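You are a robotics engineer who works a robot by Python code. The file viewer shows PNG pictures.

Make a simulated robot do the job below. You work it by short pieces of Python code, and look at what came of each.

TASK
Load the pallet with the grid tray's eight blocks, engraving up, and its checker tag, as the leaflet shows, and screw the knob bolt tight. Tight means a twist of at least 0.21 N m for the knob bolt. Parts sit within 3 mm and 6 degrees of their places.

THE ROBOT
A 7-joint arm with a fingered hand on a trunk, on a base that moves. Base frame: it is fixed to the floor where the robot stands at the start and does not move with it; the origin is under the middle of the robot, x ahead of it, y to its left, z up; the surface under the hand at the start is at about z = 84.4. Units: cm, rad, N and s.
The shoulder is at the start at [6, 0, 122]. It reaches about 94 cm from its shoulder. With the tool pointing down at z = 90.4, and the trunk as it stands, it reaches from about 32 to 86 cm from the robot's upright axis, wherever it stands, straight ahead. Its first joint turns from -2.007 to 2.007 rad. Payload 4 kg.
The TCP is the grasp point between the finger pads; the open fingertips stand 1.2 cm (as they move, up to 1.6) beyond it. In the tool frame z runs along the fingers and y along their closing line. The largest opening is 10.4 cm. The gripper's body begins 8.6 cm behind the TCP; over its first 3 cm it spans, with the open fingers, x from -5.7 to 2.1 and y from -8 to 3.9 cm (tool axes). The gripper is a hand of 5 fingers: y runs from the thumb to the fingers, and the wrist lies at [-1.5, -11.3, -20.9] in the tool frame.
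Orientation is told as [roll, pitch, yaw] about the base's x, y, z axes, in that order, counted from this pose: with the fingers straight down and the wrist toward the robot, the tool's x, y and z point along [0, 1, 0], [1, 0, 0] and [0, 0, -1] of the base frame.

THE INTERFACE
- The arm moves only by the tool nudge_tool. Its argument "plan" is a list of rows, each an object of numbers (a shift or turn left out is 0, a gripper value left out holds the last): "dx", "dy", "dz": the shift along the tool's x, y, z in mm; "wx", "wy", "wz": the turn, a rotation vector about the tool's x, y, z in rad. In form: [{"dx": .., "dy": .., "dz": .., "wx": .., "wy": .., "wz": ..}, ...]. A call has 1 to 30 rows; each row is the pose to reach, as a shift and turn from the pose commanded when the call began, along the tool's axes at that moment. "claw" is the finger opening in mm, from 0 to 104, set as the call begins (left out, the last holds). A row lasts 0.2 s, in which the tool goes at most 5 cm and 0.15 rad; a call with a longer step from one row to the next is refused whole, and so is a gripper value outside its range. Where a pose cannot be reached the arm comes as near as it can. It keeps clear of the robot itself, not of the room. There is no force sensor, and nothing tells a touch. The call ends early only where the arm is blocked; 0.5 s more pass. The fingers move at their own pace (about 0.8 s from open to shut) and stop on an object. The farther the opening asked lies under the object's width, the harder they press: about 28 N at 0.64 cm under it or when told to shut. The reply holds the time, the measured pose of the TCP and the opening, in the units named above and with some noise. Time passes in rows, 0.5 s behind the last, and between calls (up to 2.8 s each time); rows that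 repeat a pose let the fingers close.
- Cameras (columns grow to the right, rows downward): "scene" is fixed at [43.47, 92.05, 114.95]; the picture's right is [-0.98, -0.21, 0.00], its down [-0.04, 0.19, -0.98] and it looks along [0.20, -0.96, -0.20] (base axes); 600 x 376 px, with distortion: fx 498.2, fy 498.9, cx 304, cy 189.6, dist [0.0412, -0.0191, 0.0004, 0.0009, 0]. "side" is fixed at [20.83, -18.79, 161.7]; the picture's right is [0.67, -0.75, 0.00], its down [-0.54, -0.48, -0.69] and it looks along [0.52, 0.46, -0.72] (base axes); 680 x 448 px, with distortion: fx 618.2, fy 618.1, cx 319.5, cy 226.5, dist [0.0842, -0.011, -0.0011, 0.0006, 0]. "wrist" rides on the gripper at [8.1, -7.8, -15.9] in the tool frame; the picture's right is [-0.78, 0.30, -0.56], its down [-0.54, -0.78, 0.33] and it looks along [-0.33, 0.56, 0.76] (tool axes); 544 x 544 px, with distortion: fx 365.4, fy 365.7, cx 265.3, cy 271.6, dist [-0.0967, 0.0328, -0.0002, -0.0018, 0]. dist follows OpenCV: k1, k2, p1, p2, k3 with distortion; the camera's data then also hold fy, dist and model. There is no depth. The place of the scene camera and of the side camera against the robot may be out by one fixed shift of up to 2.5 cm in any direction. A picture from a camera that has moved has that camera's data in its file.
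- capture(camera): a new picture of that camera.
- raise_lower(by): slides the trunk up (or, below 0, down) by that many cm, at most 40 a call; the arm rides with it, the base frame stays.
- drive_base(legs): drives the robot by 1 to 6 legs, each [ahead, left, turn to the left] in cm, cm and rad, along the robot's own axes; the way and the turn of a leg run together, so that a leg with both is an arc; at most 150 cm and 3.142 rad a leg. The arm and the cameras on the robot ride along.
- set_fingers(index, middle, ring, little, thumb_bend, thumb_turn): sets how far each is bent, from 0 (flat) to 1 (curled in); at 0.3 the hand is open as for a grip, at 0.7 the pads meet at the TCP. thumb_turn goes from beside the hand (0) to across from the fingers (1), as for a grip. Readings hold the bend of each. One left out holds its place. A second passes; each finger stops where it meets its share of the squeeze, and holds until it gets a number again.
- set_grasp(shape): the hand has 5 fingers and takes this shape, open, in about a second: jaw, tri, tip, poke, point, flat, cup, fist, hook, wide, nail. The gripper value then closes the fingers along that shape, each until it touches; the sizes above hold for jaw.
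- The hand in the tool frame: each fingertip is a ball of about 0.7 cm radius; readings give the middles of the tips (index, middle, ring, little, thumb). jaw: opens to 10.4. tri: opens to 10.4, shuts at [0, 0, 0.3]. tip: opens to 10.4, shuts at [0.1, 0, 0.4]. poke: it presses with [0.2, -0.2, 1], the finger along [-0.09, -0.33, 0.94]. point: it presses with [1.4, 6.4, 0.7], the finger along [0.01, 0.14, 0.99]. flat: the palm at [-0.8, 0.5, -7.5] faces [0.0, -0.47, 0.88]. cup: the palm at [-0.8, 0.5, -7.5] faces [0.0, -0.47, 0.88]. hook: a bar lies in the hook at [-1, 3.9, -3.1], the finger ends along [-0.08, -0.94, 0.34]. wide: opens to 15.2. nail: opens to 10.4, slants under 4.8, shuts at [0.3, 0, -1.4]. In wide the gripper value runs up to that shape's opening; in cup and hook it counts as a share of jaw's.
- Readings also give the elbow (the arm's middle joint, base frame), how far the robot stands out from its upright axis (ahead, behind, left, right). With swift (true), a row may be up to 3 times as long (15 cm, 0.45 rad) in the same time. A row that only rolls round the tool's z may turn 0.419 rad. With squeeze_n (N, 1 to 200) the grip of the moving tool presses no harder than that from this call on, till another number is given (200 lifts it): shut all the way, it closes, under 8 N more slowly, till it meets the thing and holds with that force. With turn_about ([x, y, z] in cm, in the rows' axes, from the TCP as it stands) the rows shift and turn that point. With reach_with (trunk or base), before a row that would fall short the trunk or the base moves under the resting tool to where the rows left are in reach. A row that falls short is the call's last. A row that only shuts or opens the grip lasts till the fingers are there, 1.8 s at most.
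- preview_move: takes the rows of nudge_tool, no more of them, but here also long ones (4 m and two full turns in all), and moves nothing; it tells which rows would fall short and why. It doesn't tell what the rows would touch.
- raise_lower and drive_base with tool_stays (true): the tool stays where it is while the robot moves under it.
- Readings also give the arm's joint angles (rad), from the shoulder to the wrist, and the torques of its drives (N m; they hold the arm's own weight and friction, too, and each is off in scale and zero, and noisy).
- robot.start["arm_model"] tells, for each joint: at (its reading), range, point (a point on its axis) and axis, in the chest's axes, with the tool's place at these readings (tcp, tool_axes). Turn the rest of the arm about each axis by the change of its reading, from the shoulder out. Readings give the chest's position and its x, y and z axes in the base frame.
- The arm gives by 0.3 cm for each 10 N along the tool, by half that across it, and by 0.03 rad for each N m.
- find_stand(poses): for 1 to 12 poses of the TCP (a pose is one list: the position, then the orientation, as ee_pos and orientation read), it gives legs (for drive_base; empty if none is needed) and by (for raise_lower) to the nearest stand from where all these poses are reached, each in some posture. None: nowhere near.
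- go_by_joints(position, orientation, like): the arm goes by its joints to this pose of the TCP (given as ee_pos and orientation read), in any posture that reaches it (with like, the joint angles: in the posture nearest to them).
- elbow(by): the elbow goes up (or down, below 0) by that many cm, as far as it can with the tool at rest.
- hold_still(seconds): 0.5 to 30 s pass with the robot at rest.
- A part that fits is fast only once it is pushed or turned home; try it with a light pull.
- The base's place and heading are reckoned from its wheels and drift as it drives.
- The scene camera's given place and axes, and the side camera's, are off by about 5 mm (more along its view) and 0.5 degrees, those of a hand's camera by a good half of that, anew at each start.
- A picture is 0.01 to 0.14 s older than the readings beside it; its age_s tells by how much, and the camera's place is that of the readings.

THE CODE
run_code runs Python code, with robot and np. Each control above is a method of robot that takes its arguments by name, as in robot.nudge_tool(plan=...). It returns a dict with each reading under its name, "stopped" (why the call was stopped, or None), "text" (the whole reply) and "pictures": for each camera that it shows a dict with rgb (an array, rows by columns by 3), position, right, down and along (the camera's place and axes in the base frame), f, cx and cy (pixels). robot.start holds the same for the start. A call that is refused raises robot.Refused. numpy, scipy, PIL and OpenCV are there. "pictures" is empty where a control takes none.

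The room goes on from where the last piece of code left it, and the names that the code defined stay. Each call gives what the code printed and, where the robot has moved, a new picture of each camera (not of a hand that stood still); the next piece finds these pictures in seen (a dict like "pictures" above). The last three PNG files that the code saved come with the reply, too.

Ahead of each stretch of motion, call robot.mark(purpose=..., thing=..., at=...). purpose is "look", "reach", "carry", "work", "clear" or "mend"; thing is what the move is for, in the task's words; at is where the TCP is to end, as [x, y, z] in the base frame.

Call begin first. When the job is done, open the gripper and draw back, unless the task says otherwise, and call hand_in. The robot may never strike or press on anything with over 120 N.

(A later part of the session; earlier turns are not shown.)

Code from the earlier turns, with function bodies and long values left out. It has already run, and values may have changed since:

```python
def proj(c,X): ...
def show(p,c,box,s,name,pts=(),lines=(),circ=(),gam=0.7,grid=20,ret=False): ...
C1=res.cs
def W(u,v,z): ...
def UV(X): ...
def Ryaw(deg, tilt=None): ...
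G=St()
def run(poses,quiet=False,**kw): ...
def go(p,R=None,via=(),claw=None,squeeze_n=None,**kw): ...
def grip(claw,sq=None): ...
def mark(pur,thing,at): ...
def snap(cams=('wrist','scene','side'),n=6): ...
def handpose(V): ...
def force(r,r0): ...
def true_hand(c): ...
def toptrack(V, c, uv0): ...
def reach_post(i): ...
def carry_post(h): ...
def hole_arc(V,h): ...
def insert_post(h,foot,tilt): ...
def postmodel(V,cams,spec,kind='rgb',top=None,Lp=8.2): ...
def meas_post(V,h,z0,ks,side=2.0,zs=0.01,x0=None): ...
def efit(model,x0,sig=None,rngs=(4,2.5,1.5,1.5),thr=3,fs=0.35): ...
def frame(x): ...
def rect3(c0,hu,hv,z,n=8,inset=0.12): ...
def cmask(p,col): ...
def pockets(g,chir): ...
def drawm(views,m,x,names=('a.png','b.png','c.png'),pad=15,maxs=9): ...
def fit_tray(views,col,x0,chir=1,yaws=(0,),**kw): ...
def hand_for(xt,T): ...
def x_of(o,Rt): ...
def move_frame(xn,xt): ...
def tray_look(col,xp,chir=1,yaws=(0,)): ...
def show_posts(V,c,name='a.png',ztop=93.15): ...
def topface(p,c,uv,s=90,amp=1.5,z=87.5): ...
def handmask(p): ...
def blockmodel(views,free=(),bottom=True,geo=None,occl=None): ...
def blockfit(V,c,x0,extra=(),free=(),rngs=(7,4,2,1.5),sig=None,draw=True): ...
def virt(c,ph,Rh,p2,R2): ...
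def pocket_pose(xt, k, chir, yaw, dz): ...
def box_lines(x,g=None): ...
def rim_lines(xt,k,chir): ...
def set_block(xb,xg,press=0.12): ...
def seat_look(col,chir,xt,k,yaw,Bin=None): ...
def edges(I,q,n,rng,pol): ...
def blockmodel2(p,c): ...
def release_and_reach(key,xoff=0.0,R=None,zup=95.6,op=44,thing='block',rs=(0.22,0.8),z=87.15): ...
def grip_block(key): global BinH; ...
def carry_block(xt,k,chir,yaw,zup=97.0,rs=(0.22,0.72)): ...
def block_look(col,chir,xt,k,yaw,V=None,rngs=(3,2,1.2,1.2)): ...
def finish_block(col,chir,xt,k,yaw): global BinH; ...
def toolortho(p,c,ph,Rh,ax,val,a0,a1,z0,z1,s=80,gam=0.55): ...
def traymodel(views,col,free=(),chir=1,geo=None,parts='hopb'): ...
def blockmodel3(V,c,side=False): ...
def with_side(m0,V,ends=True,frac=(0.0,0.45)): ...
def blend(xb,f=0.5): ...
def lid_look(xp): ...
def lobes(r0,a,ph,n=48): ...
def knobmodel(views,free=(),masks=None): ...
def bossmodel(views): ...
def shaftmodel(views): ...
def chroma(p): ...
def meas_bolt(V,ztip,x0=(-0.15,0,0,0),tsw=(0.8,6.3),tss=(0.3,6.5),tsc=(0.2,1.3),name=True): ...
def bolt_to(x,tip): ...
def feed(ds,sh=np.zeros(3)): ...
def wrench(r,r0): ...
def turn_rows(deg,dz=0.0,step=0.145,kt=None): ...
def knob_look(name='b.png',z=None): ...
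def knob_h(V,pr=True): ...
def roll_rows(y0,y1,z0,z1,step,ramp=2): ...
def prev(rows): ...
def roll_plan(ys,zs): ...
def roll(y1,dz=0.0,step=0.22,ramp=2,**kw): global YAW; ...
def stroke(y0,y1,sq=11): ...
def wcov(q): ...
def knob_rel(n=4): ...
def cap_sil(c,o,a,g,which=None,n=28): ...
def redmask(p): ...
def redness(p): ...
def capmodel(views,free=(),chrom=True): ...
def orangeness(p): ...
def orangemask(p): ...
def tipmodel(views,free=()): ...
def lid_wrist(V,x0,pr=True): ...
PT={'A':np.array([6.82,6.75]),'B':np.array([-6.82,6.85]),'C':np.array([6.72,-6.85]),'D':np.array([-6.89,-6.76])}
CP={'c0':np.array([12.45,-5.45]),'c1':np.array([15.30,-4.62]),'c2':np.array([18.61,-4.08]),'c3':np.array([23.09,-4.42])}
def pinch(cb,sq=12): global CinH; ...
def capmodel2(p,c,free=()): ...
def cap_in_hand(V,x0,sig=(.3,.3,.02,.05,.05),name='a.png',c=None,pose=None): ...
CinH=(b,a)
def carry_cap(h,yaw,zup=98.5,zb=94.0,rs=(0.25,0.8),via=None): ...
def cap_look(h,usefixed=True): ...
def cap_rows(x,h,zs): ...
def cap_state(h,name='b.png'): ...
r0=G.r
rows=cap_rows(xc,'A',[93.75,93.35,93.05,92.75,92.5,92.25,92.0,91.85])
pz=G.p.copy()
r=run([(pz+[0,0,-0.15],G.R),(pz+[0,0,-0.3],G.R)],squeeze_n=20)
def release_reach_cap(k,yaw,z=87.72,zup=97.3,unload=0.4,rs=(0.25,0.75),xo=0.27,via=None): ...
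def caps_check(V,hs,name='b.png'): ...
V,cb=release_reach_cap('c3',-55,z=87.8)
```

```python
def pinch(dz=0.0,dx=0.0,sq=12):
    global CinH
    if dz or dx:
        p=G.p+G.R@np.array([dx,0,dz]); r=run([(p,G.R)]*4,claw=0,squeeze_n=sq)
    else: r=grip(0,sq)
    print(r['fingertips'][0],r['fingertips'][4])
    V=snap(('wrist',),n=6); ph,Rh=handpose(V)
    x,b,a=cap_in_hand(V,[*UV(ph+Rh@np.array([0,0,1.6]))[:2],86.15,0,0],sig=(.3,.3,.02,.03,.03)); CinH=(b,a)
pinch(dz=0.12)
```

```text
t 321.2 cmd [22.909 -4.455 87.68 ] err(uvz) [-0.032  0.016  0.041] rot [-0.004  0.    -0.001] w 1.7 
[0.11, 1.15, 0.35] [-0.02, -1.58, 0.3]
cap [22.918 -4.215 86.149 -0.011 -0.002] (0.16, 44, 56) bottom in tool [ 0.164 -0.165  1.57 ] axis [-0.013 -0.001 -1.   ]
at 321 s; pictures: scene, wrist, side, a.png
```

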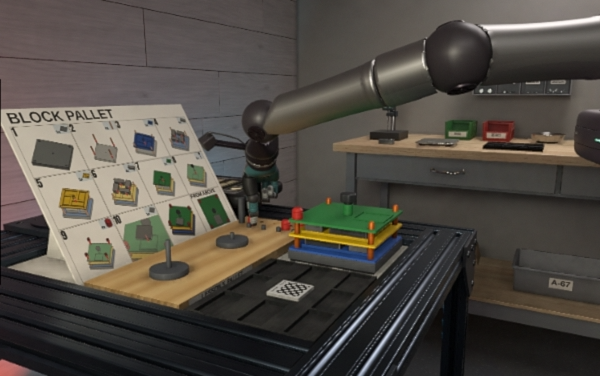

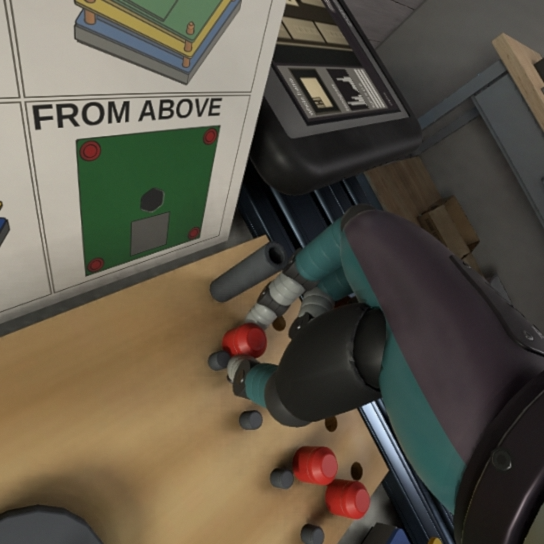

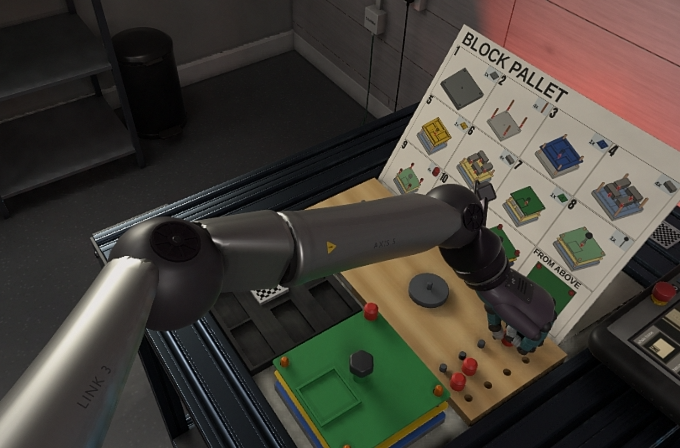

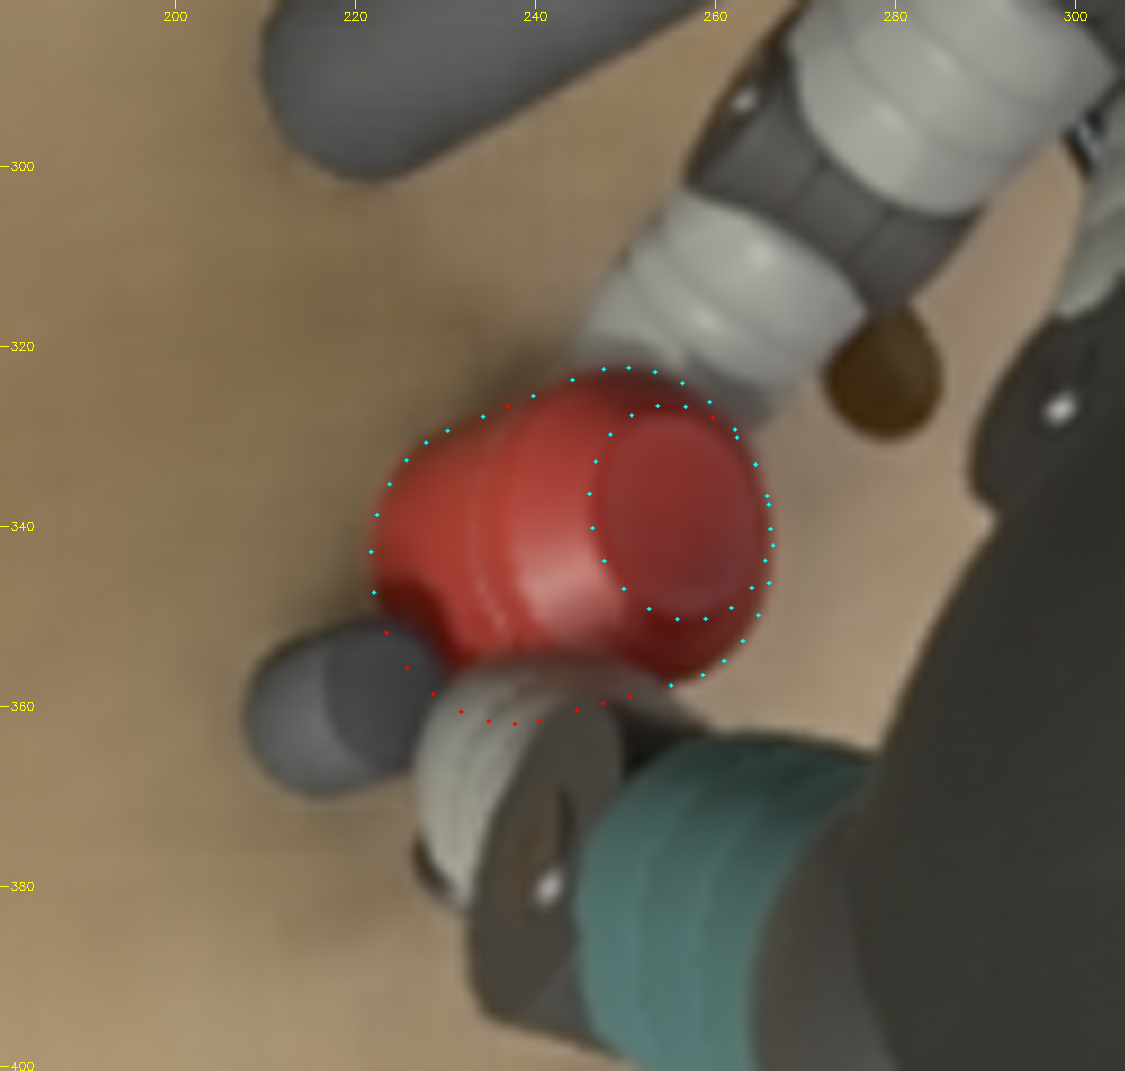

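```python
carry_cap('B',-55,zup=98.0)
V,xw,xa=cap_look('B')
```

```text
t 324.9 cmd [-6.818  6.727 95.572] err(uvz) [-0.047 -0.081  0.039] rot [-0.003 -0.006 -0.001] w 1.5 
[0.07, 1.26, 0.37] [-0.04, -1.44, 0.22]
lid seen [ 0.015  0.008 92.142 -0.01  -0.002  0.005] (0.1, 59, 104)
pred [-6.84   6.902 93.915 -0.008 -0.006]
cap [-6.735  6.902 93.925  0.01  -0.04 ] (0.15, 48, 56) bottom in tool [ 0.25  -0.106  1.56 ] axis [-0.018  0.037 -0.999]
all views [-6.742  6.879 93.883  0.011 -0.044] (0.15, 58, 128) off post [0.078 0.029]
at 325 s; pictures: scene, wrist, side, a.png, b.png
```

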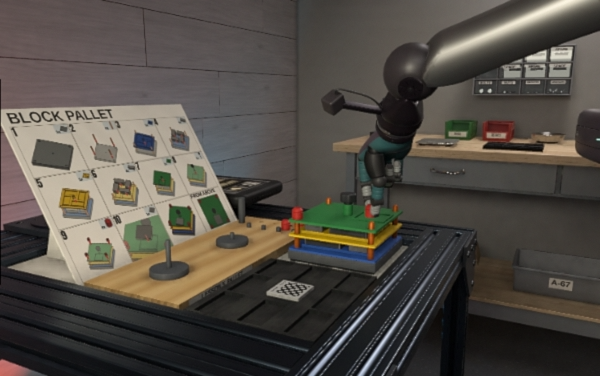

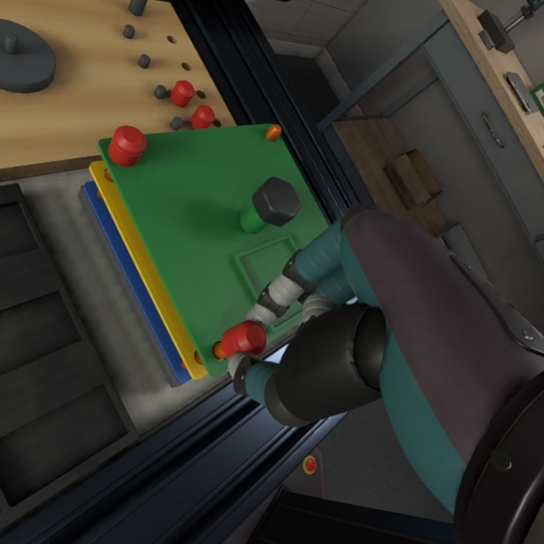

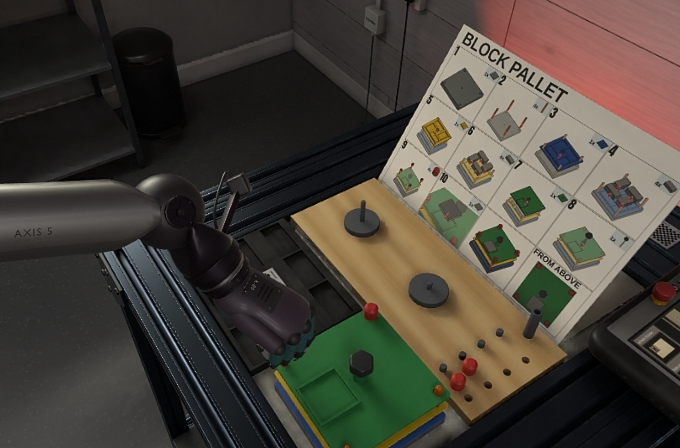

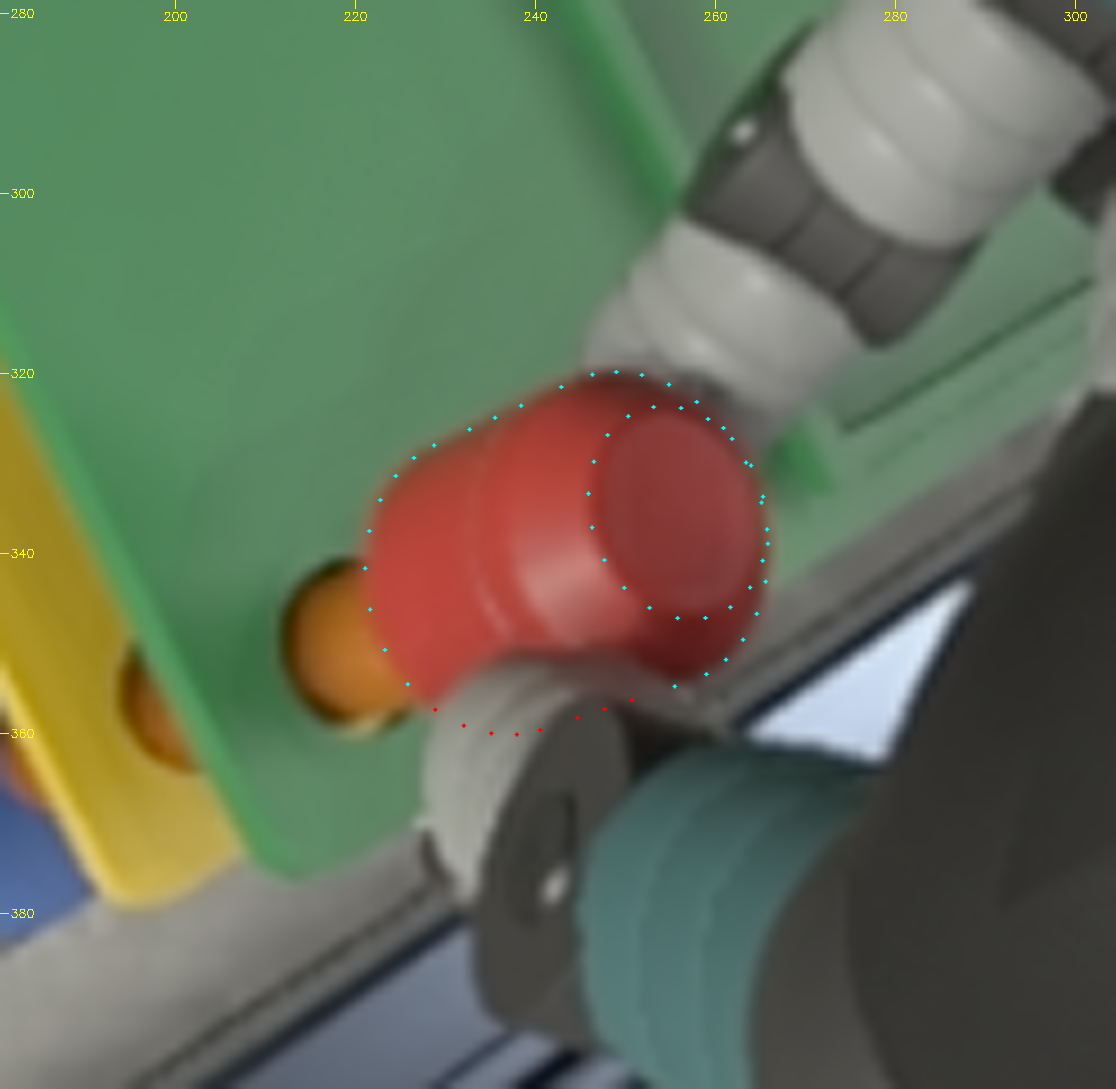

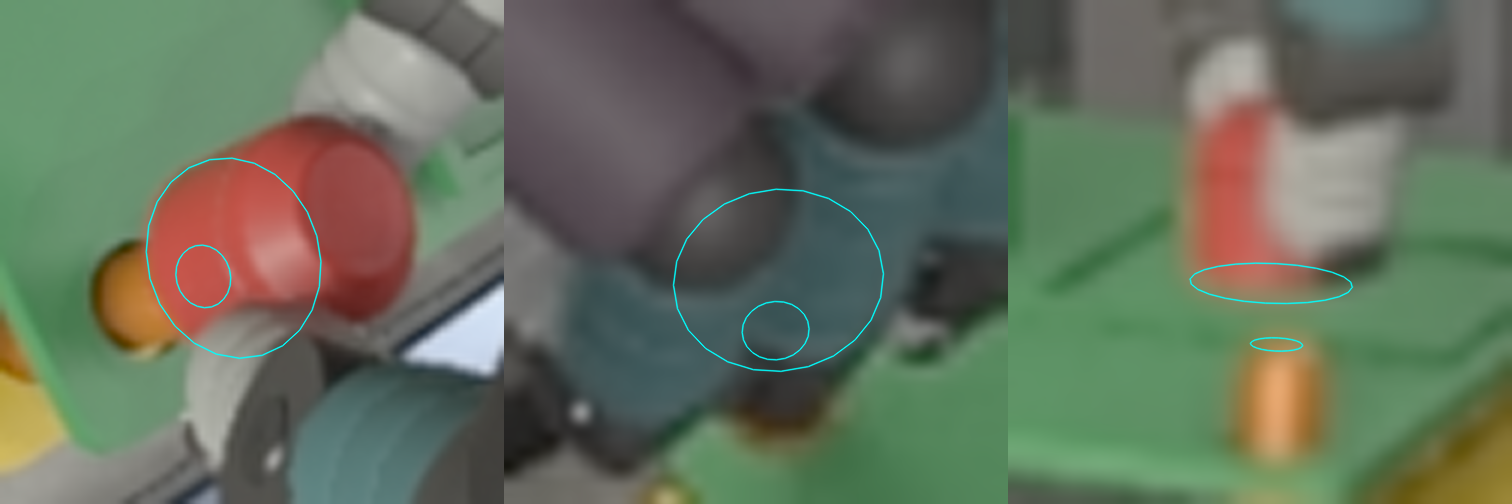

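```python
import inspect
print(UV(G.p),xw,xa,CinH)
```

```text
[-6.818  6.727 95.572] [-6.735  6.902 93.925  0.01  -0.04 ] [-6.742  6.879 93.883  0.011 -0.044] (array([ 0.164, -0.165,  1.57 ]), array([-0.013, -0.001, -1.   ]))
at 325 s; pictures: none, as the robot has not moved
```

```python
r0=G.r; xc=(xw+xa)/2; xc[2]=93.95
rows=cap_rows(xc,'B',[93.7,93.35,93.05,92.75,92.5,92.25,92.0,91.8,91.65])
mark('work','red cap',rows[-1][0])
r=run(rows); print(UV(G.p),UV(np.array(r['ee_pos'])),force(r,r0),r['stopped'],r['fingertips'][0],r['fingertips'][4])
V,x=cap_state('B')
```

```text
t 327.0 cmd [-6.909  6.728 93.275] err(uvz) [-0.052 -0.2    0.118] rot [-0.003 -0.005  0.   ] w 1.51 
[-6.909  6.728 93.275] [-6.993  6.598 93.4  ] (array([-0.167,  0.158, -4.041]), array([-0.08,  0.71,  1.7 ,  0.15,  0.43,  0.05, -0.02])) None [0.05, 1.22, 0.3] [-0.04, -1.44, 0.22]
pred [-6.901  6.74  91.76  -0.014  0.019]
cap [-6.817  6.85  91.952  0.002 -0.006] (0.12, 43, 56) bottom in tool [ 0.294 -0.203  1.376] axis [-0.013  0.029 -1.   ]
at 327 s; pictures: scene, wrist, side, a.png, b.png
```

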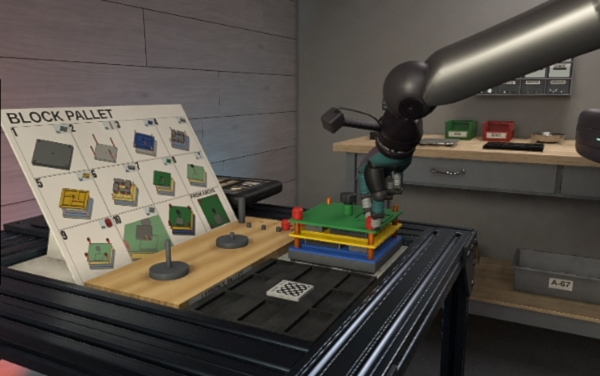

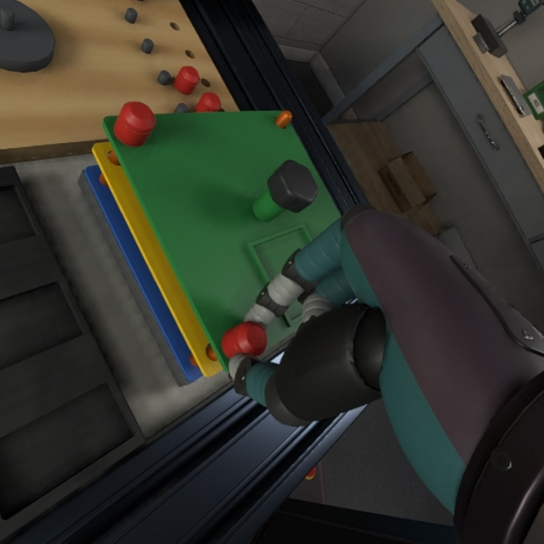

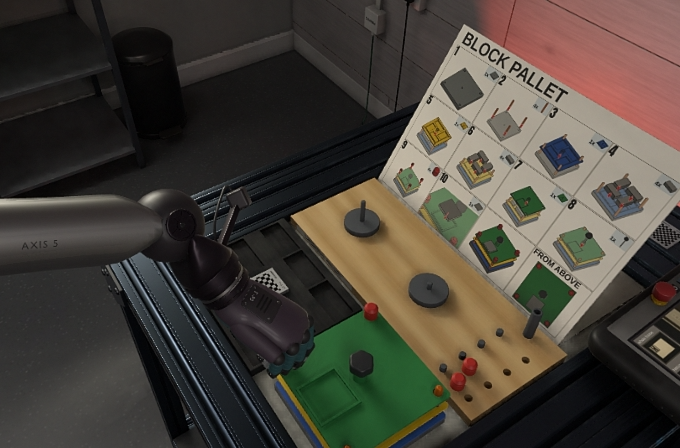

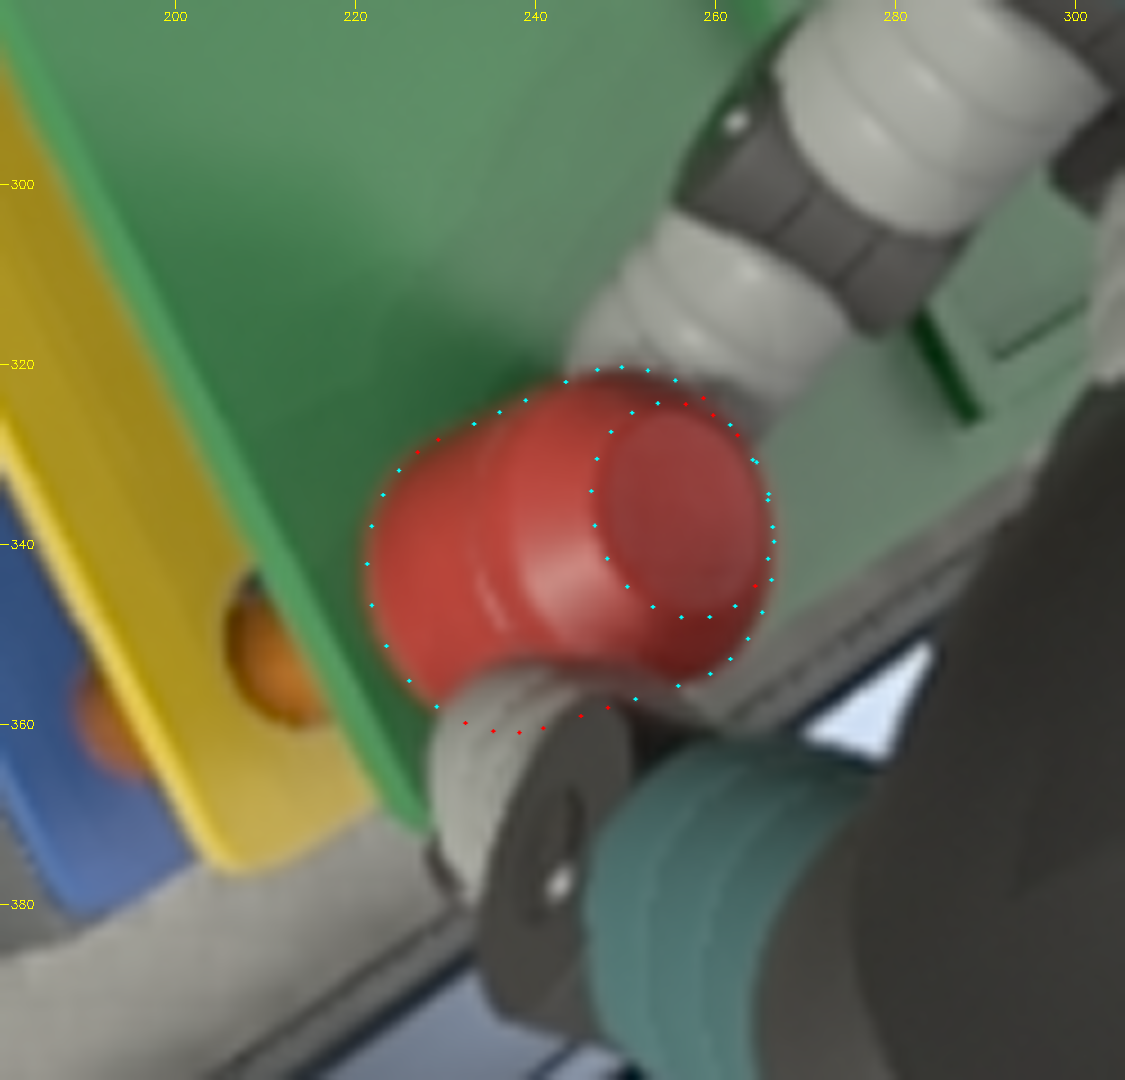

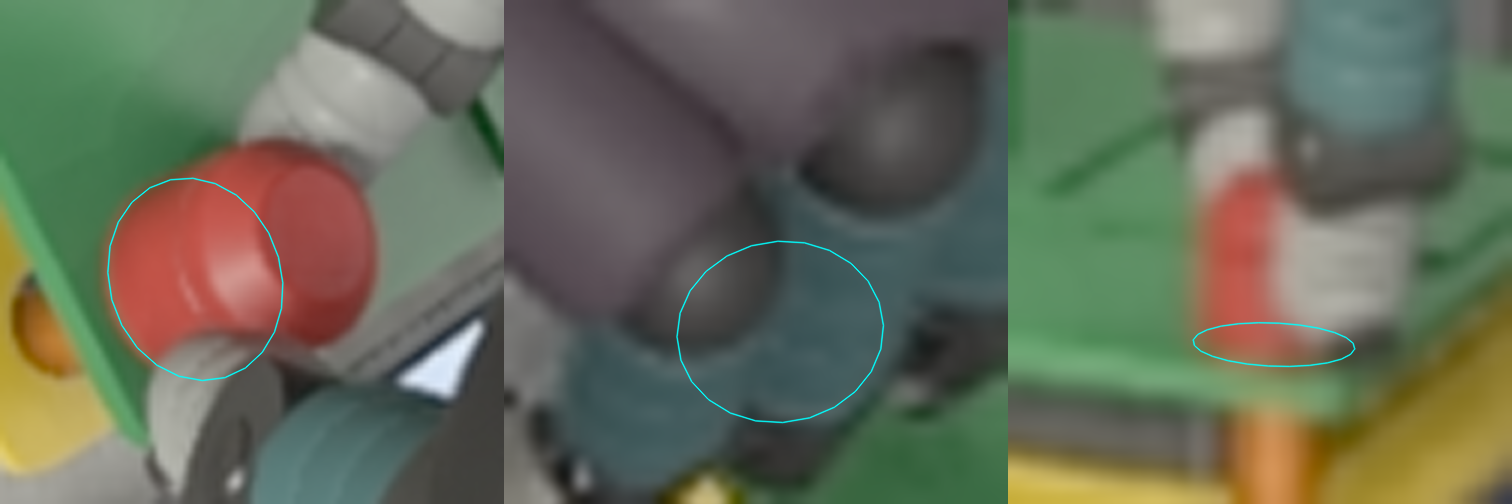

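```python
V,cb=release_reach_cap('c1',-55,zup=98.2,xo=0.2)
caps_check(V,'AB')
```

```text
t 328.0 cmd [-6.909  6.728 93.675] err(uvz) [ 0.027 -0.101 -0.026] rot [-0.004 -0.003  0.   ] w 3.04 
t 331.6 cmd [15.176 -4.615 87.72 ] err(uvz) [-0.078 -0.064  0.128] rot [-0.006  0.001 -0.003] w 3.17 
[-0.03, 2.23, 0.46] [-0.13, -2.19, 0.31]
cap [15.159 -4.583 86.154 -0.001 -0.   ] (0.12, 52, 56) bottom in tool [ 0.109 -0.052  1.694] axis [-0.003  0.005 -1.   ]
A [ 6.768  6.785 92.061 -0.036 -0.005] (0.15, 53, 72) off [-0.052  0.035]
B [-6.794  6.919 92.    -0.021 -0.015] (0.1, 51, 72) off [0.026 0.069]
at 332 s; pictures: scene, wrist, side, a.png, b.png
```

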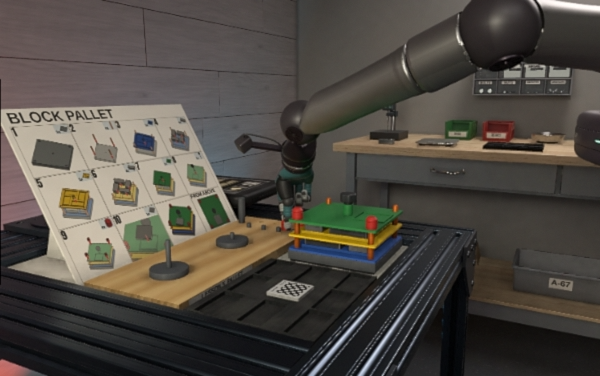

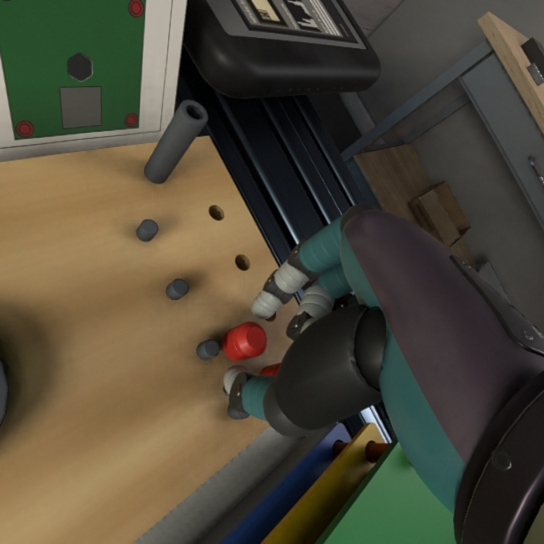

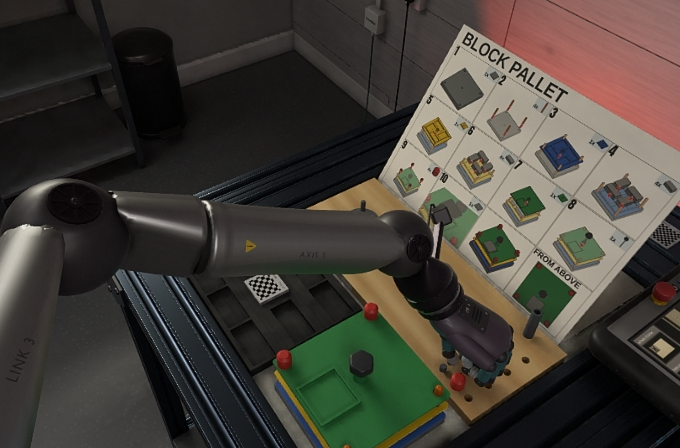

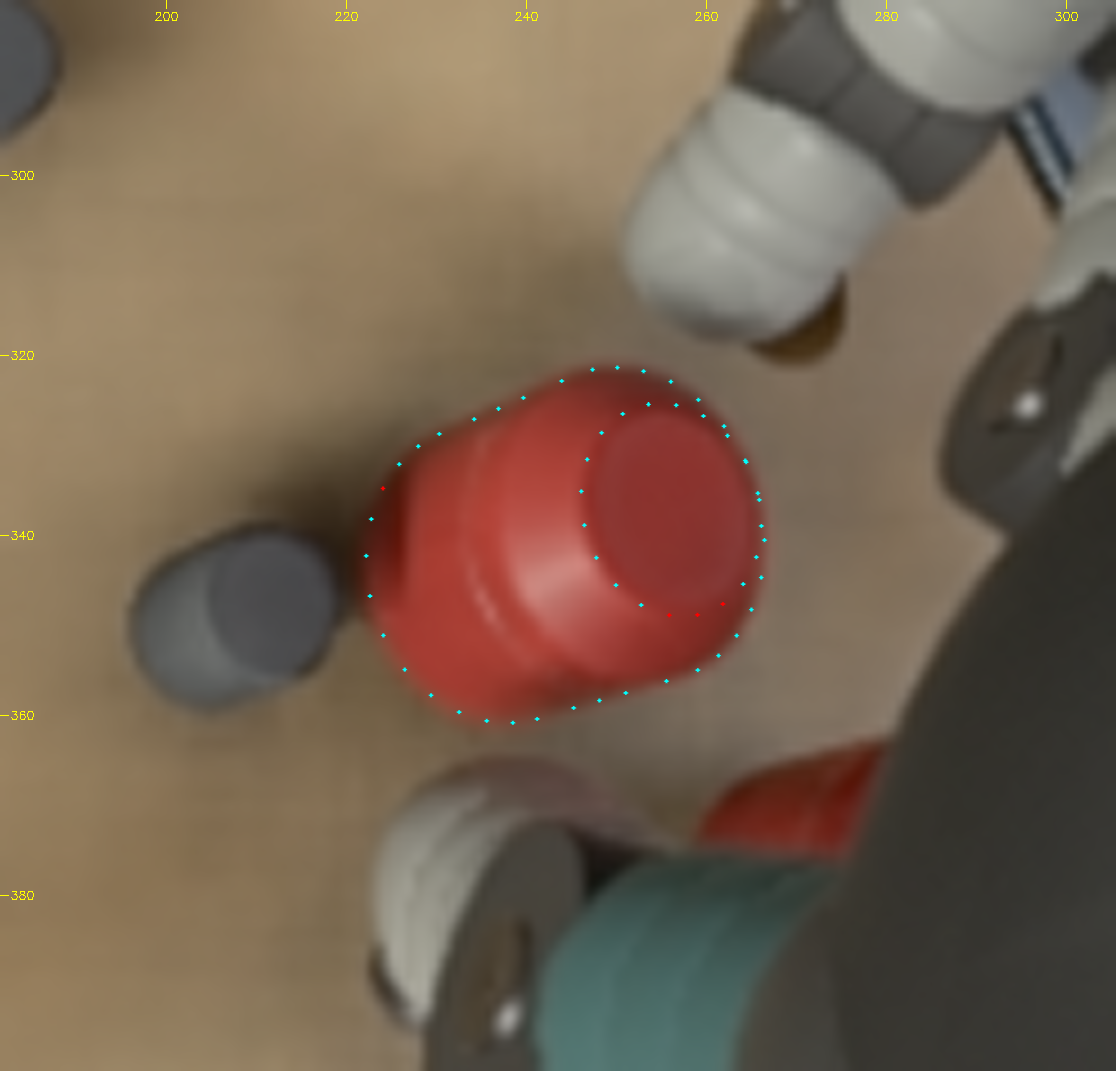

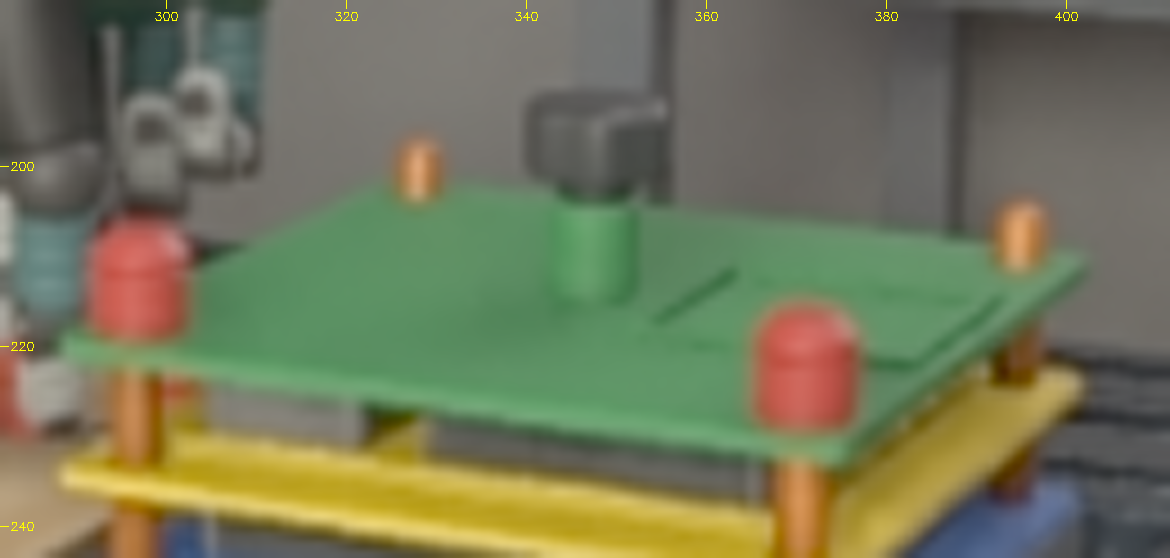

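```python
pinch(0.08,0.14)
```

```text
t 332.9 cmd [15.291 -4.534 87.64 ] err(uvz) [-0.051 -0.155  0.071] rot [-0.008 -0.001 -0.002] w 1.66 
[0.28, 1.29, 0.38] [0.01, -1.51, 0.3]
cap [15.259 -4.561 86.158 -0.002 -0.026] (0.12, 43, 56) bottom in tool [ 0.092 -0.106  1.553] axis [-0.019  0.028 -0.999]
at 333 s; pictures: scene, wrist, side, a.png
```

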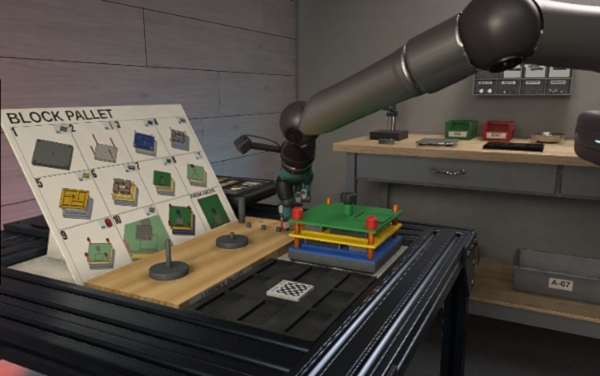

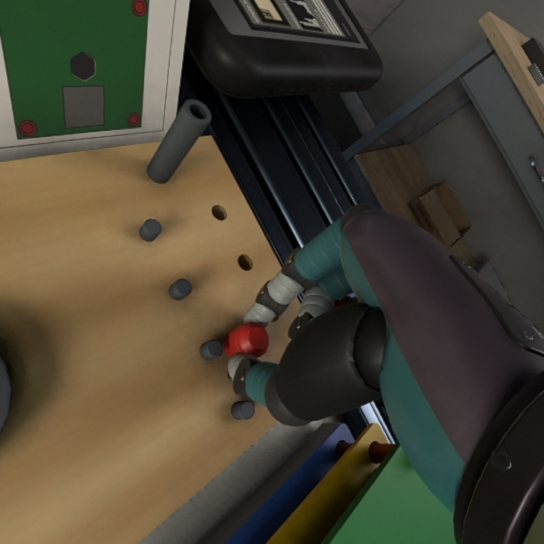

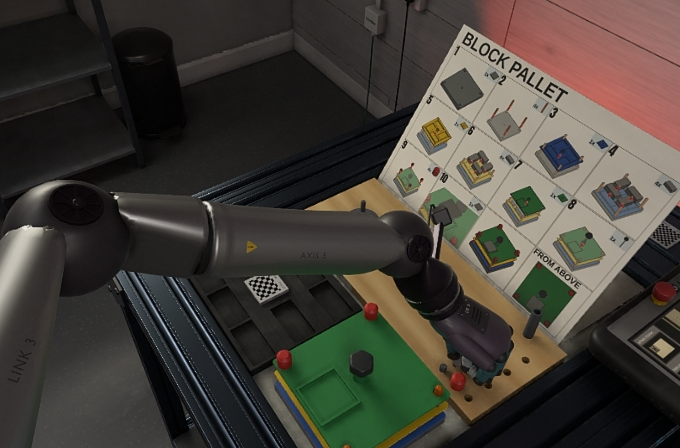

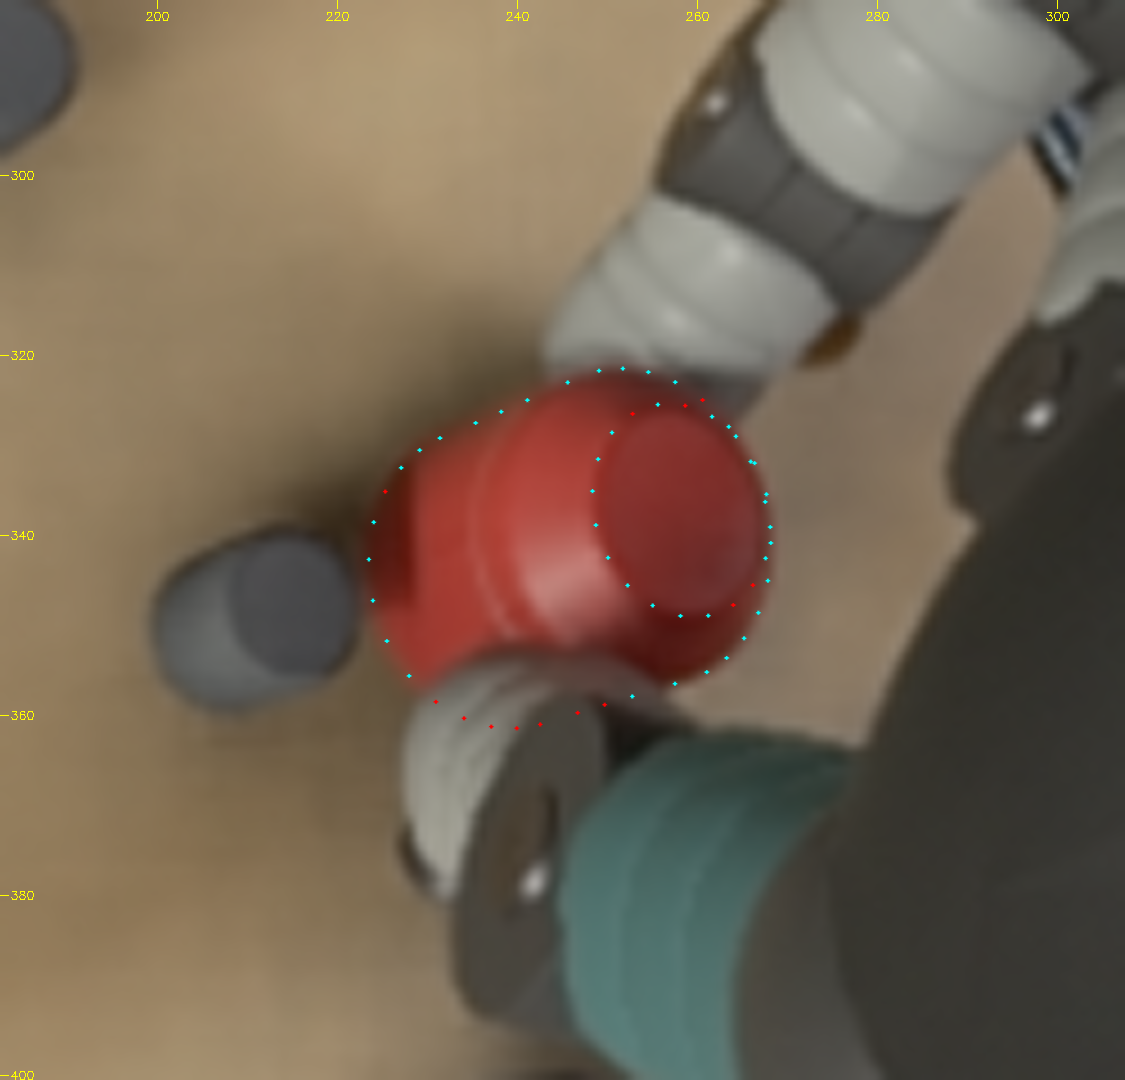

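```python
carry_cap('D',-55,zup=97.8)
V,xw,xa=cap_look('D')
```

```text
t 336.0 cmd [-6.876 -6.764 95.556] err(uvz) [-0.005 -0.148  0.036] rot [-0.004 -0.003  0.001] w 1.5 
[0.12, 1.33, 0.38] [0.01, -1.51, 0.3]
lid seen [ 0.034  0.083 92.082 -0.009  0.     0.001] (0.08, 68, 104)
pred [-6.967 -6.838 93.914 -0.004 -0.009]
cap [-6.967 -6.892 93.928  0.01   0.001] (0.14, 43, 56) bottom in tool [ 0.06  -0.061  1.54 ] axis [-0.002  0.028 -1.   ]
all views [-6.964 -6.807 94.052  0.021  0.005] (0.15, 55, 128) off post [-0.074 -0.047]
at 336 s; pictures: scene, wrist, side, a.png, b.png
```

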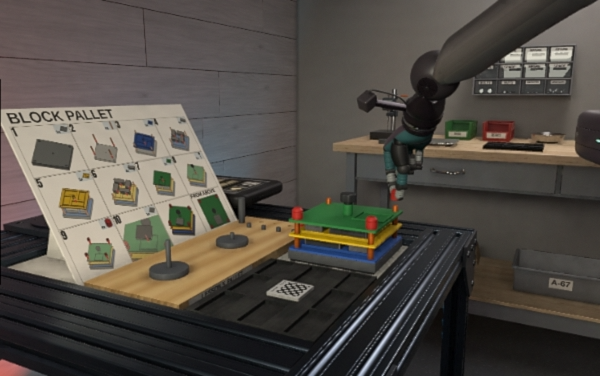

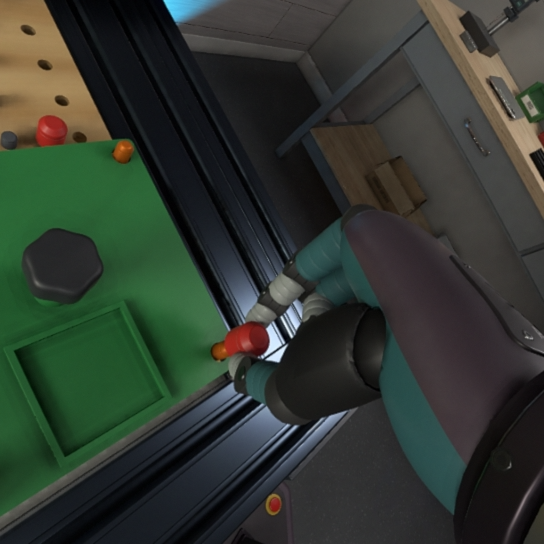

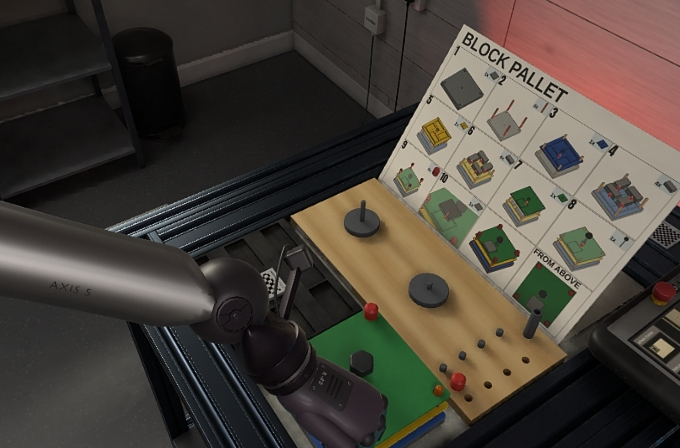

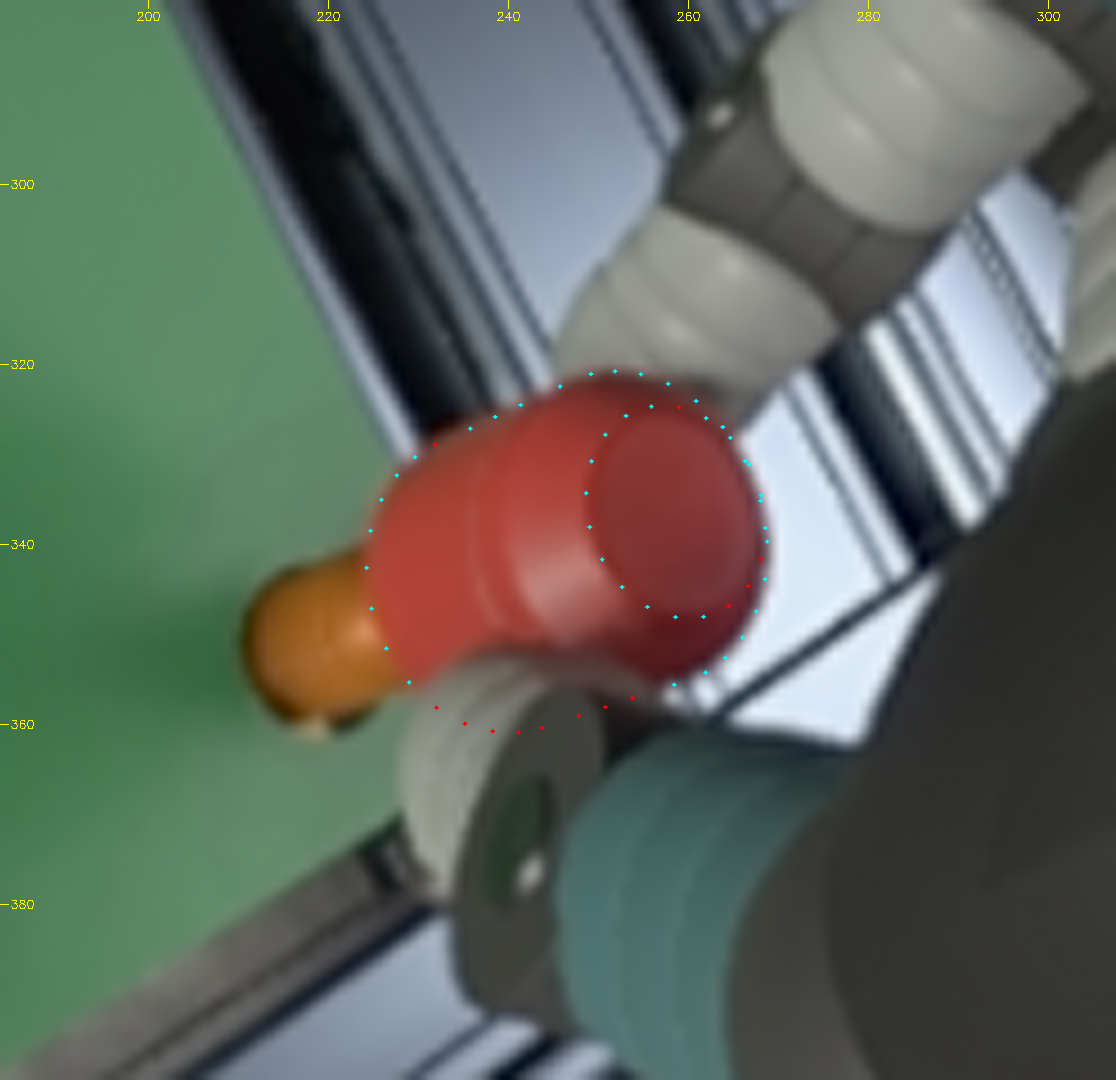

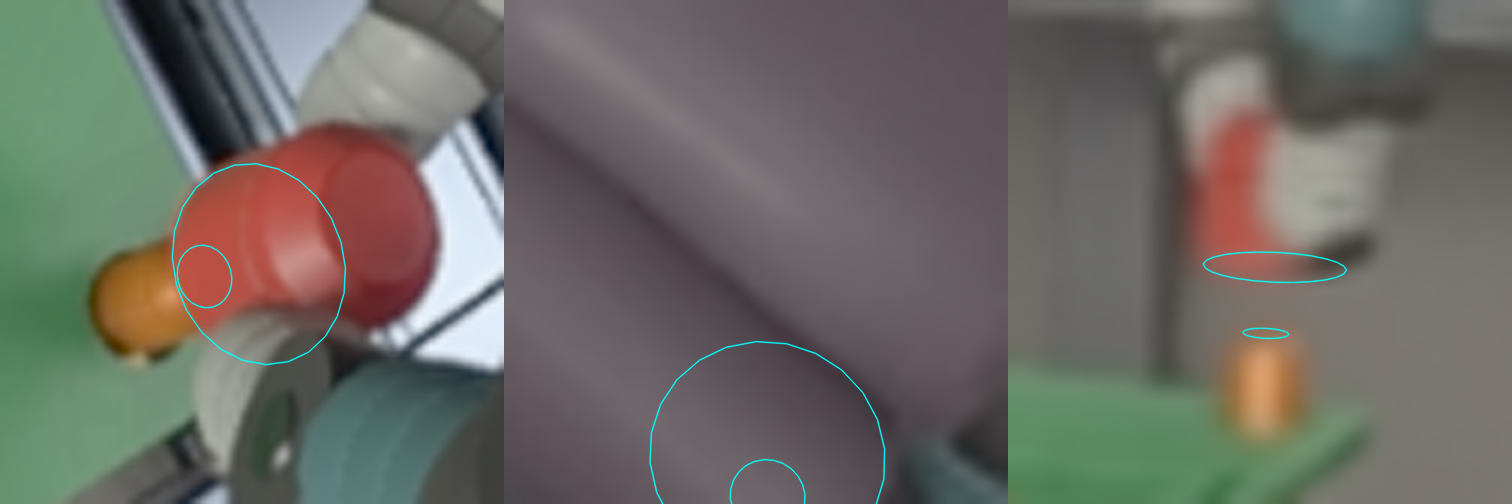

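```python
VD=V
r0=G.r; xc=(xw+xa)/2; xc[2]=93.97
rows=cap_rows(xc,'D',[93.7,93.35,93.05,92.75,92.5,92.25,92.0,91.8,91.65])
mark('work','red cap',rows[-1][0])
r=run(rows); print(UV(G.p),UV(np.array(r['ee_pos'])),force(r,r0),r['stopped'],r['fingertips'][0],r['fingertips'][4])
V,x=cap_state('D')
```

```text
t 338.1 cmd [-6.814 -6.676 93.236] err(uvz) [-0.009 -0.179  0.132] rot [-0.003 -0.002  0.002] w 1.48 
[-6.814 -6.676 93.236] [-6.887 -6.853 93.3  ] (array([-0.854,  2.191, -2.61 ]), array([-1.09,  0.1 ,  1.56, -0.29,  0.22,  0.36,  0.07])) None [0.12, 1.33, 0.38] [0.01, -1.51, 0.3]
pred [-6.88  -6.749 91.704 -0.012 -0.011]
cap [-6.889 -6.761 91.866 -0.002  0.001] (0.11, 45, 56) bottom in tool [ 0.079 -0.098  1.39 ] axis [-0.003  0.023 -1.   ]
at 338 s; pictures: scene, wrist, side, a.png, b.png
```

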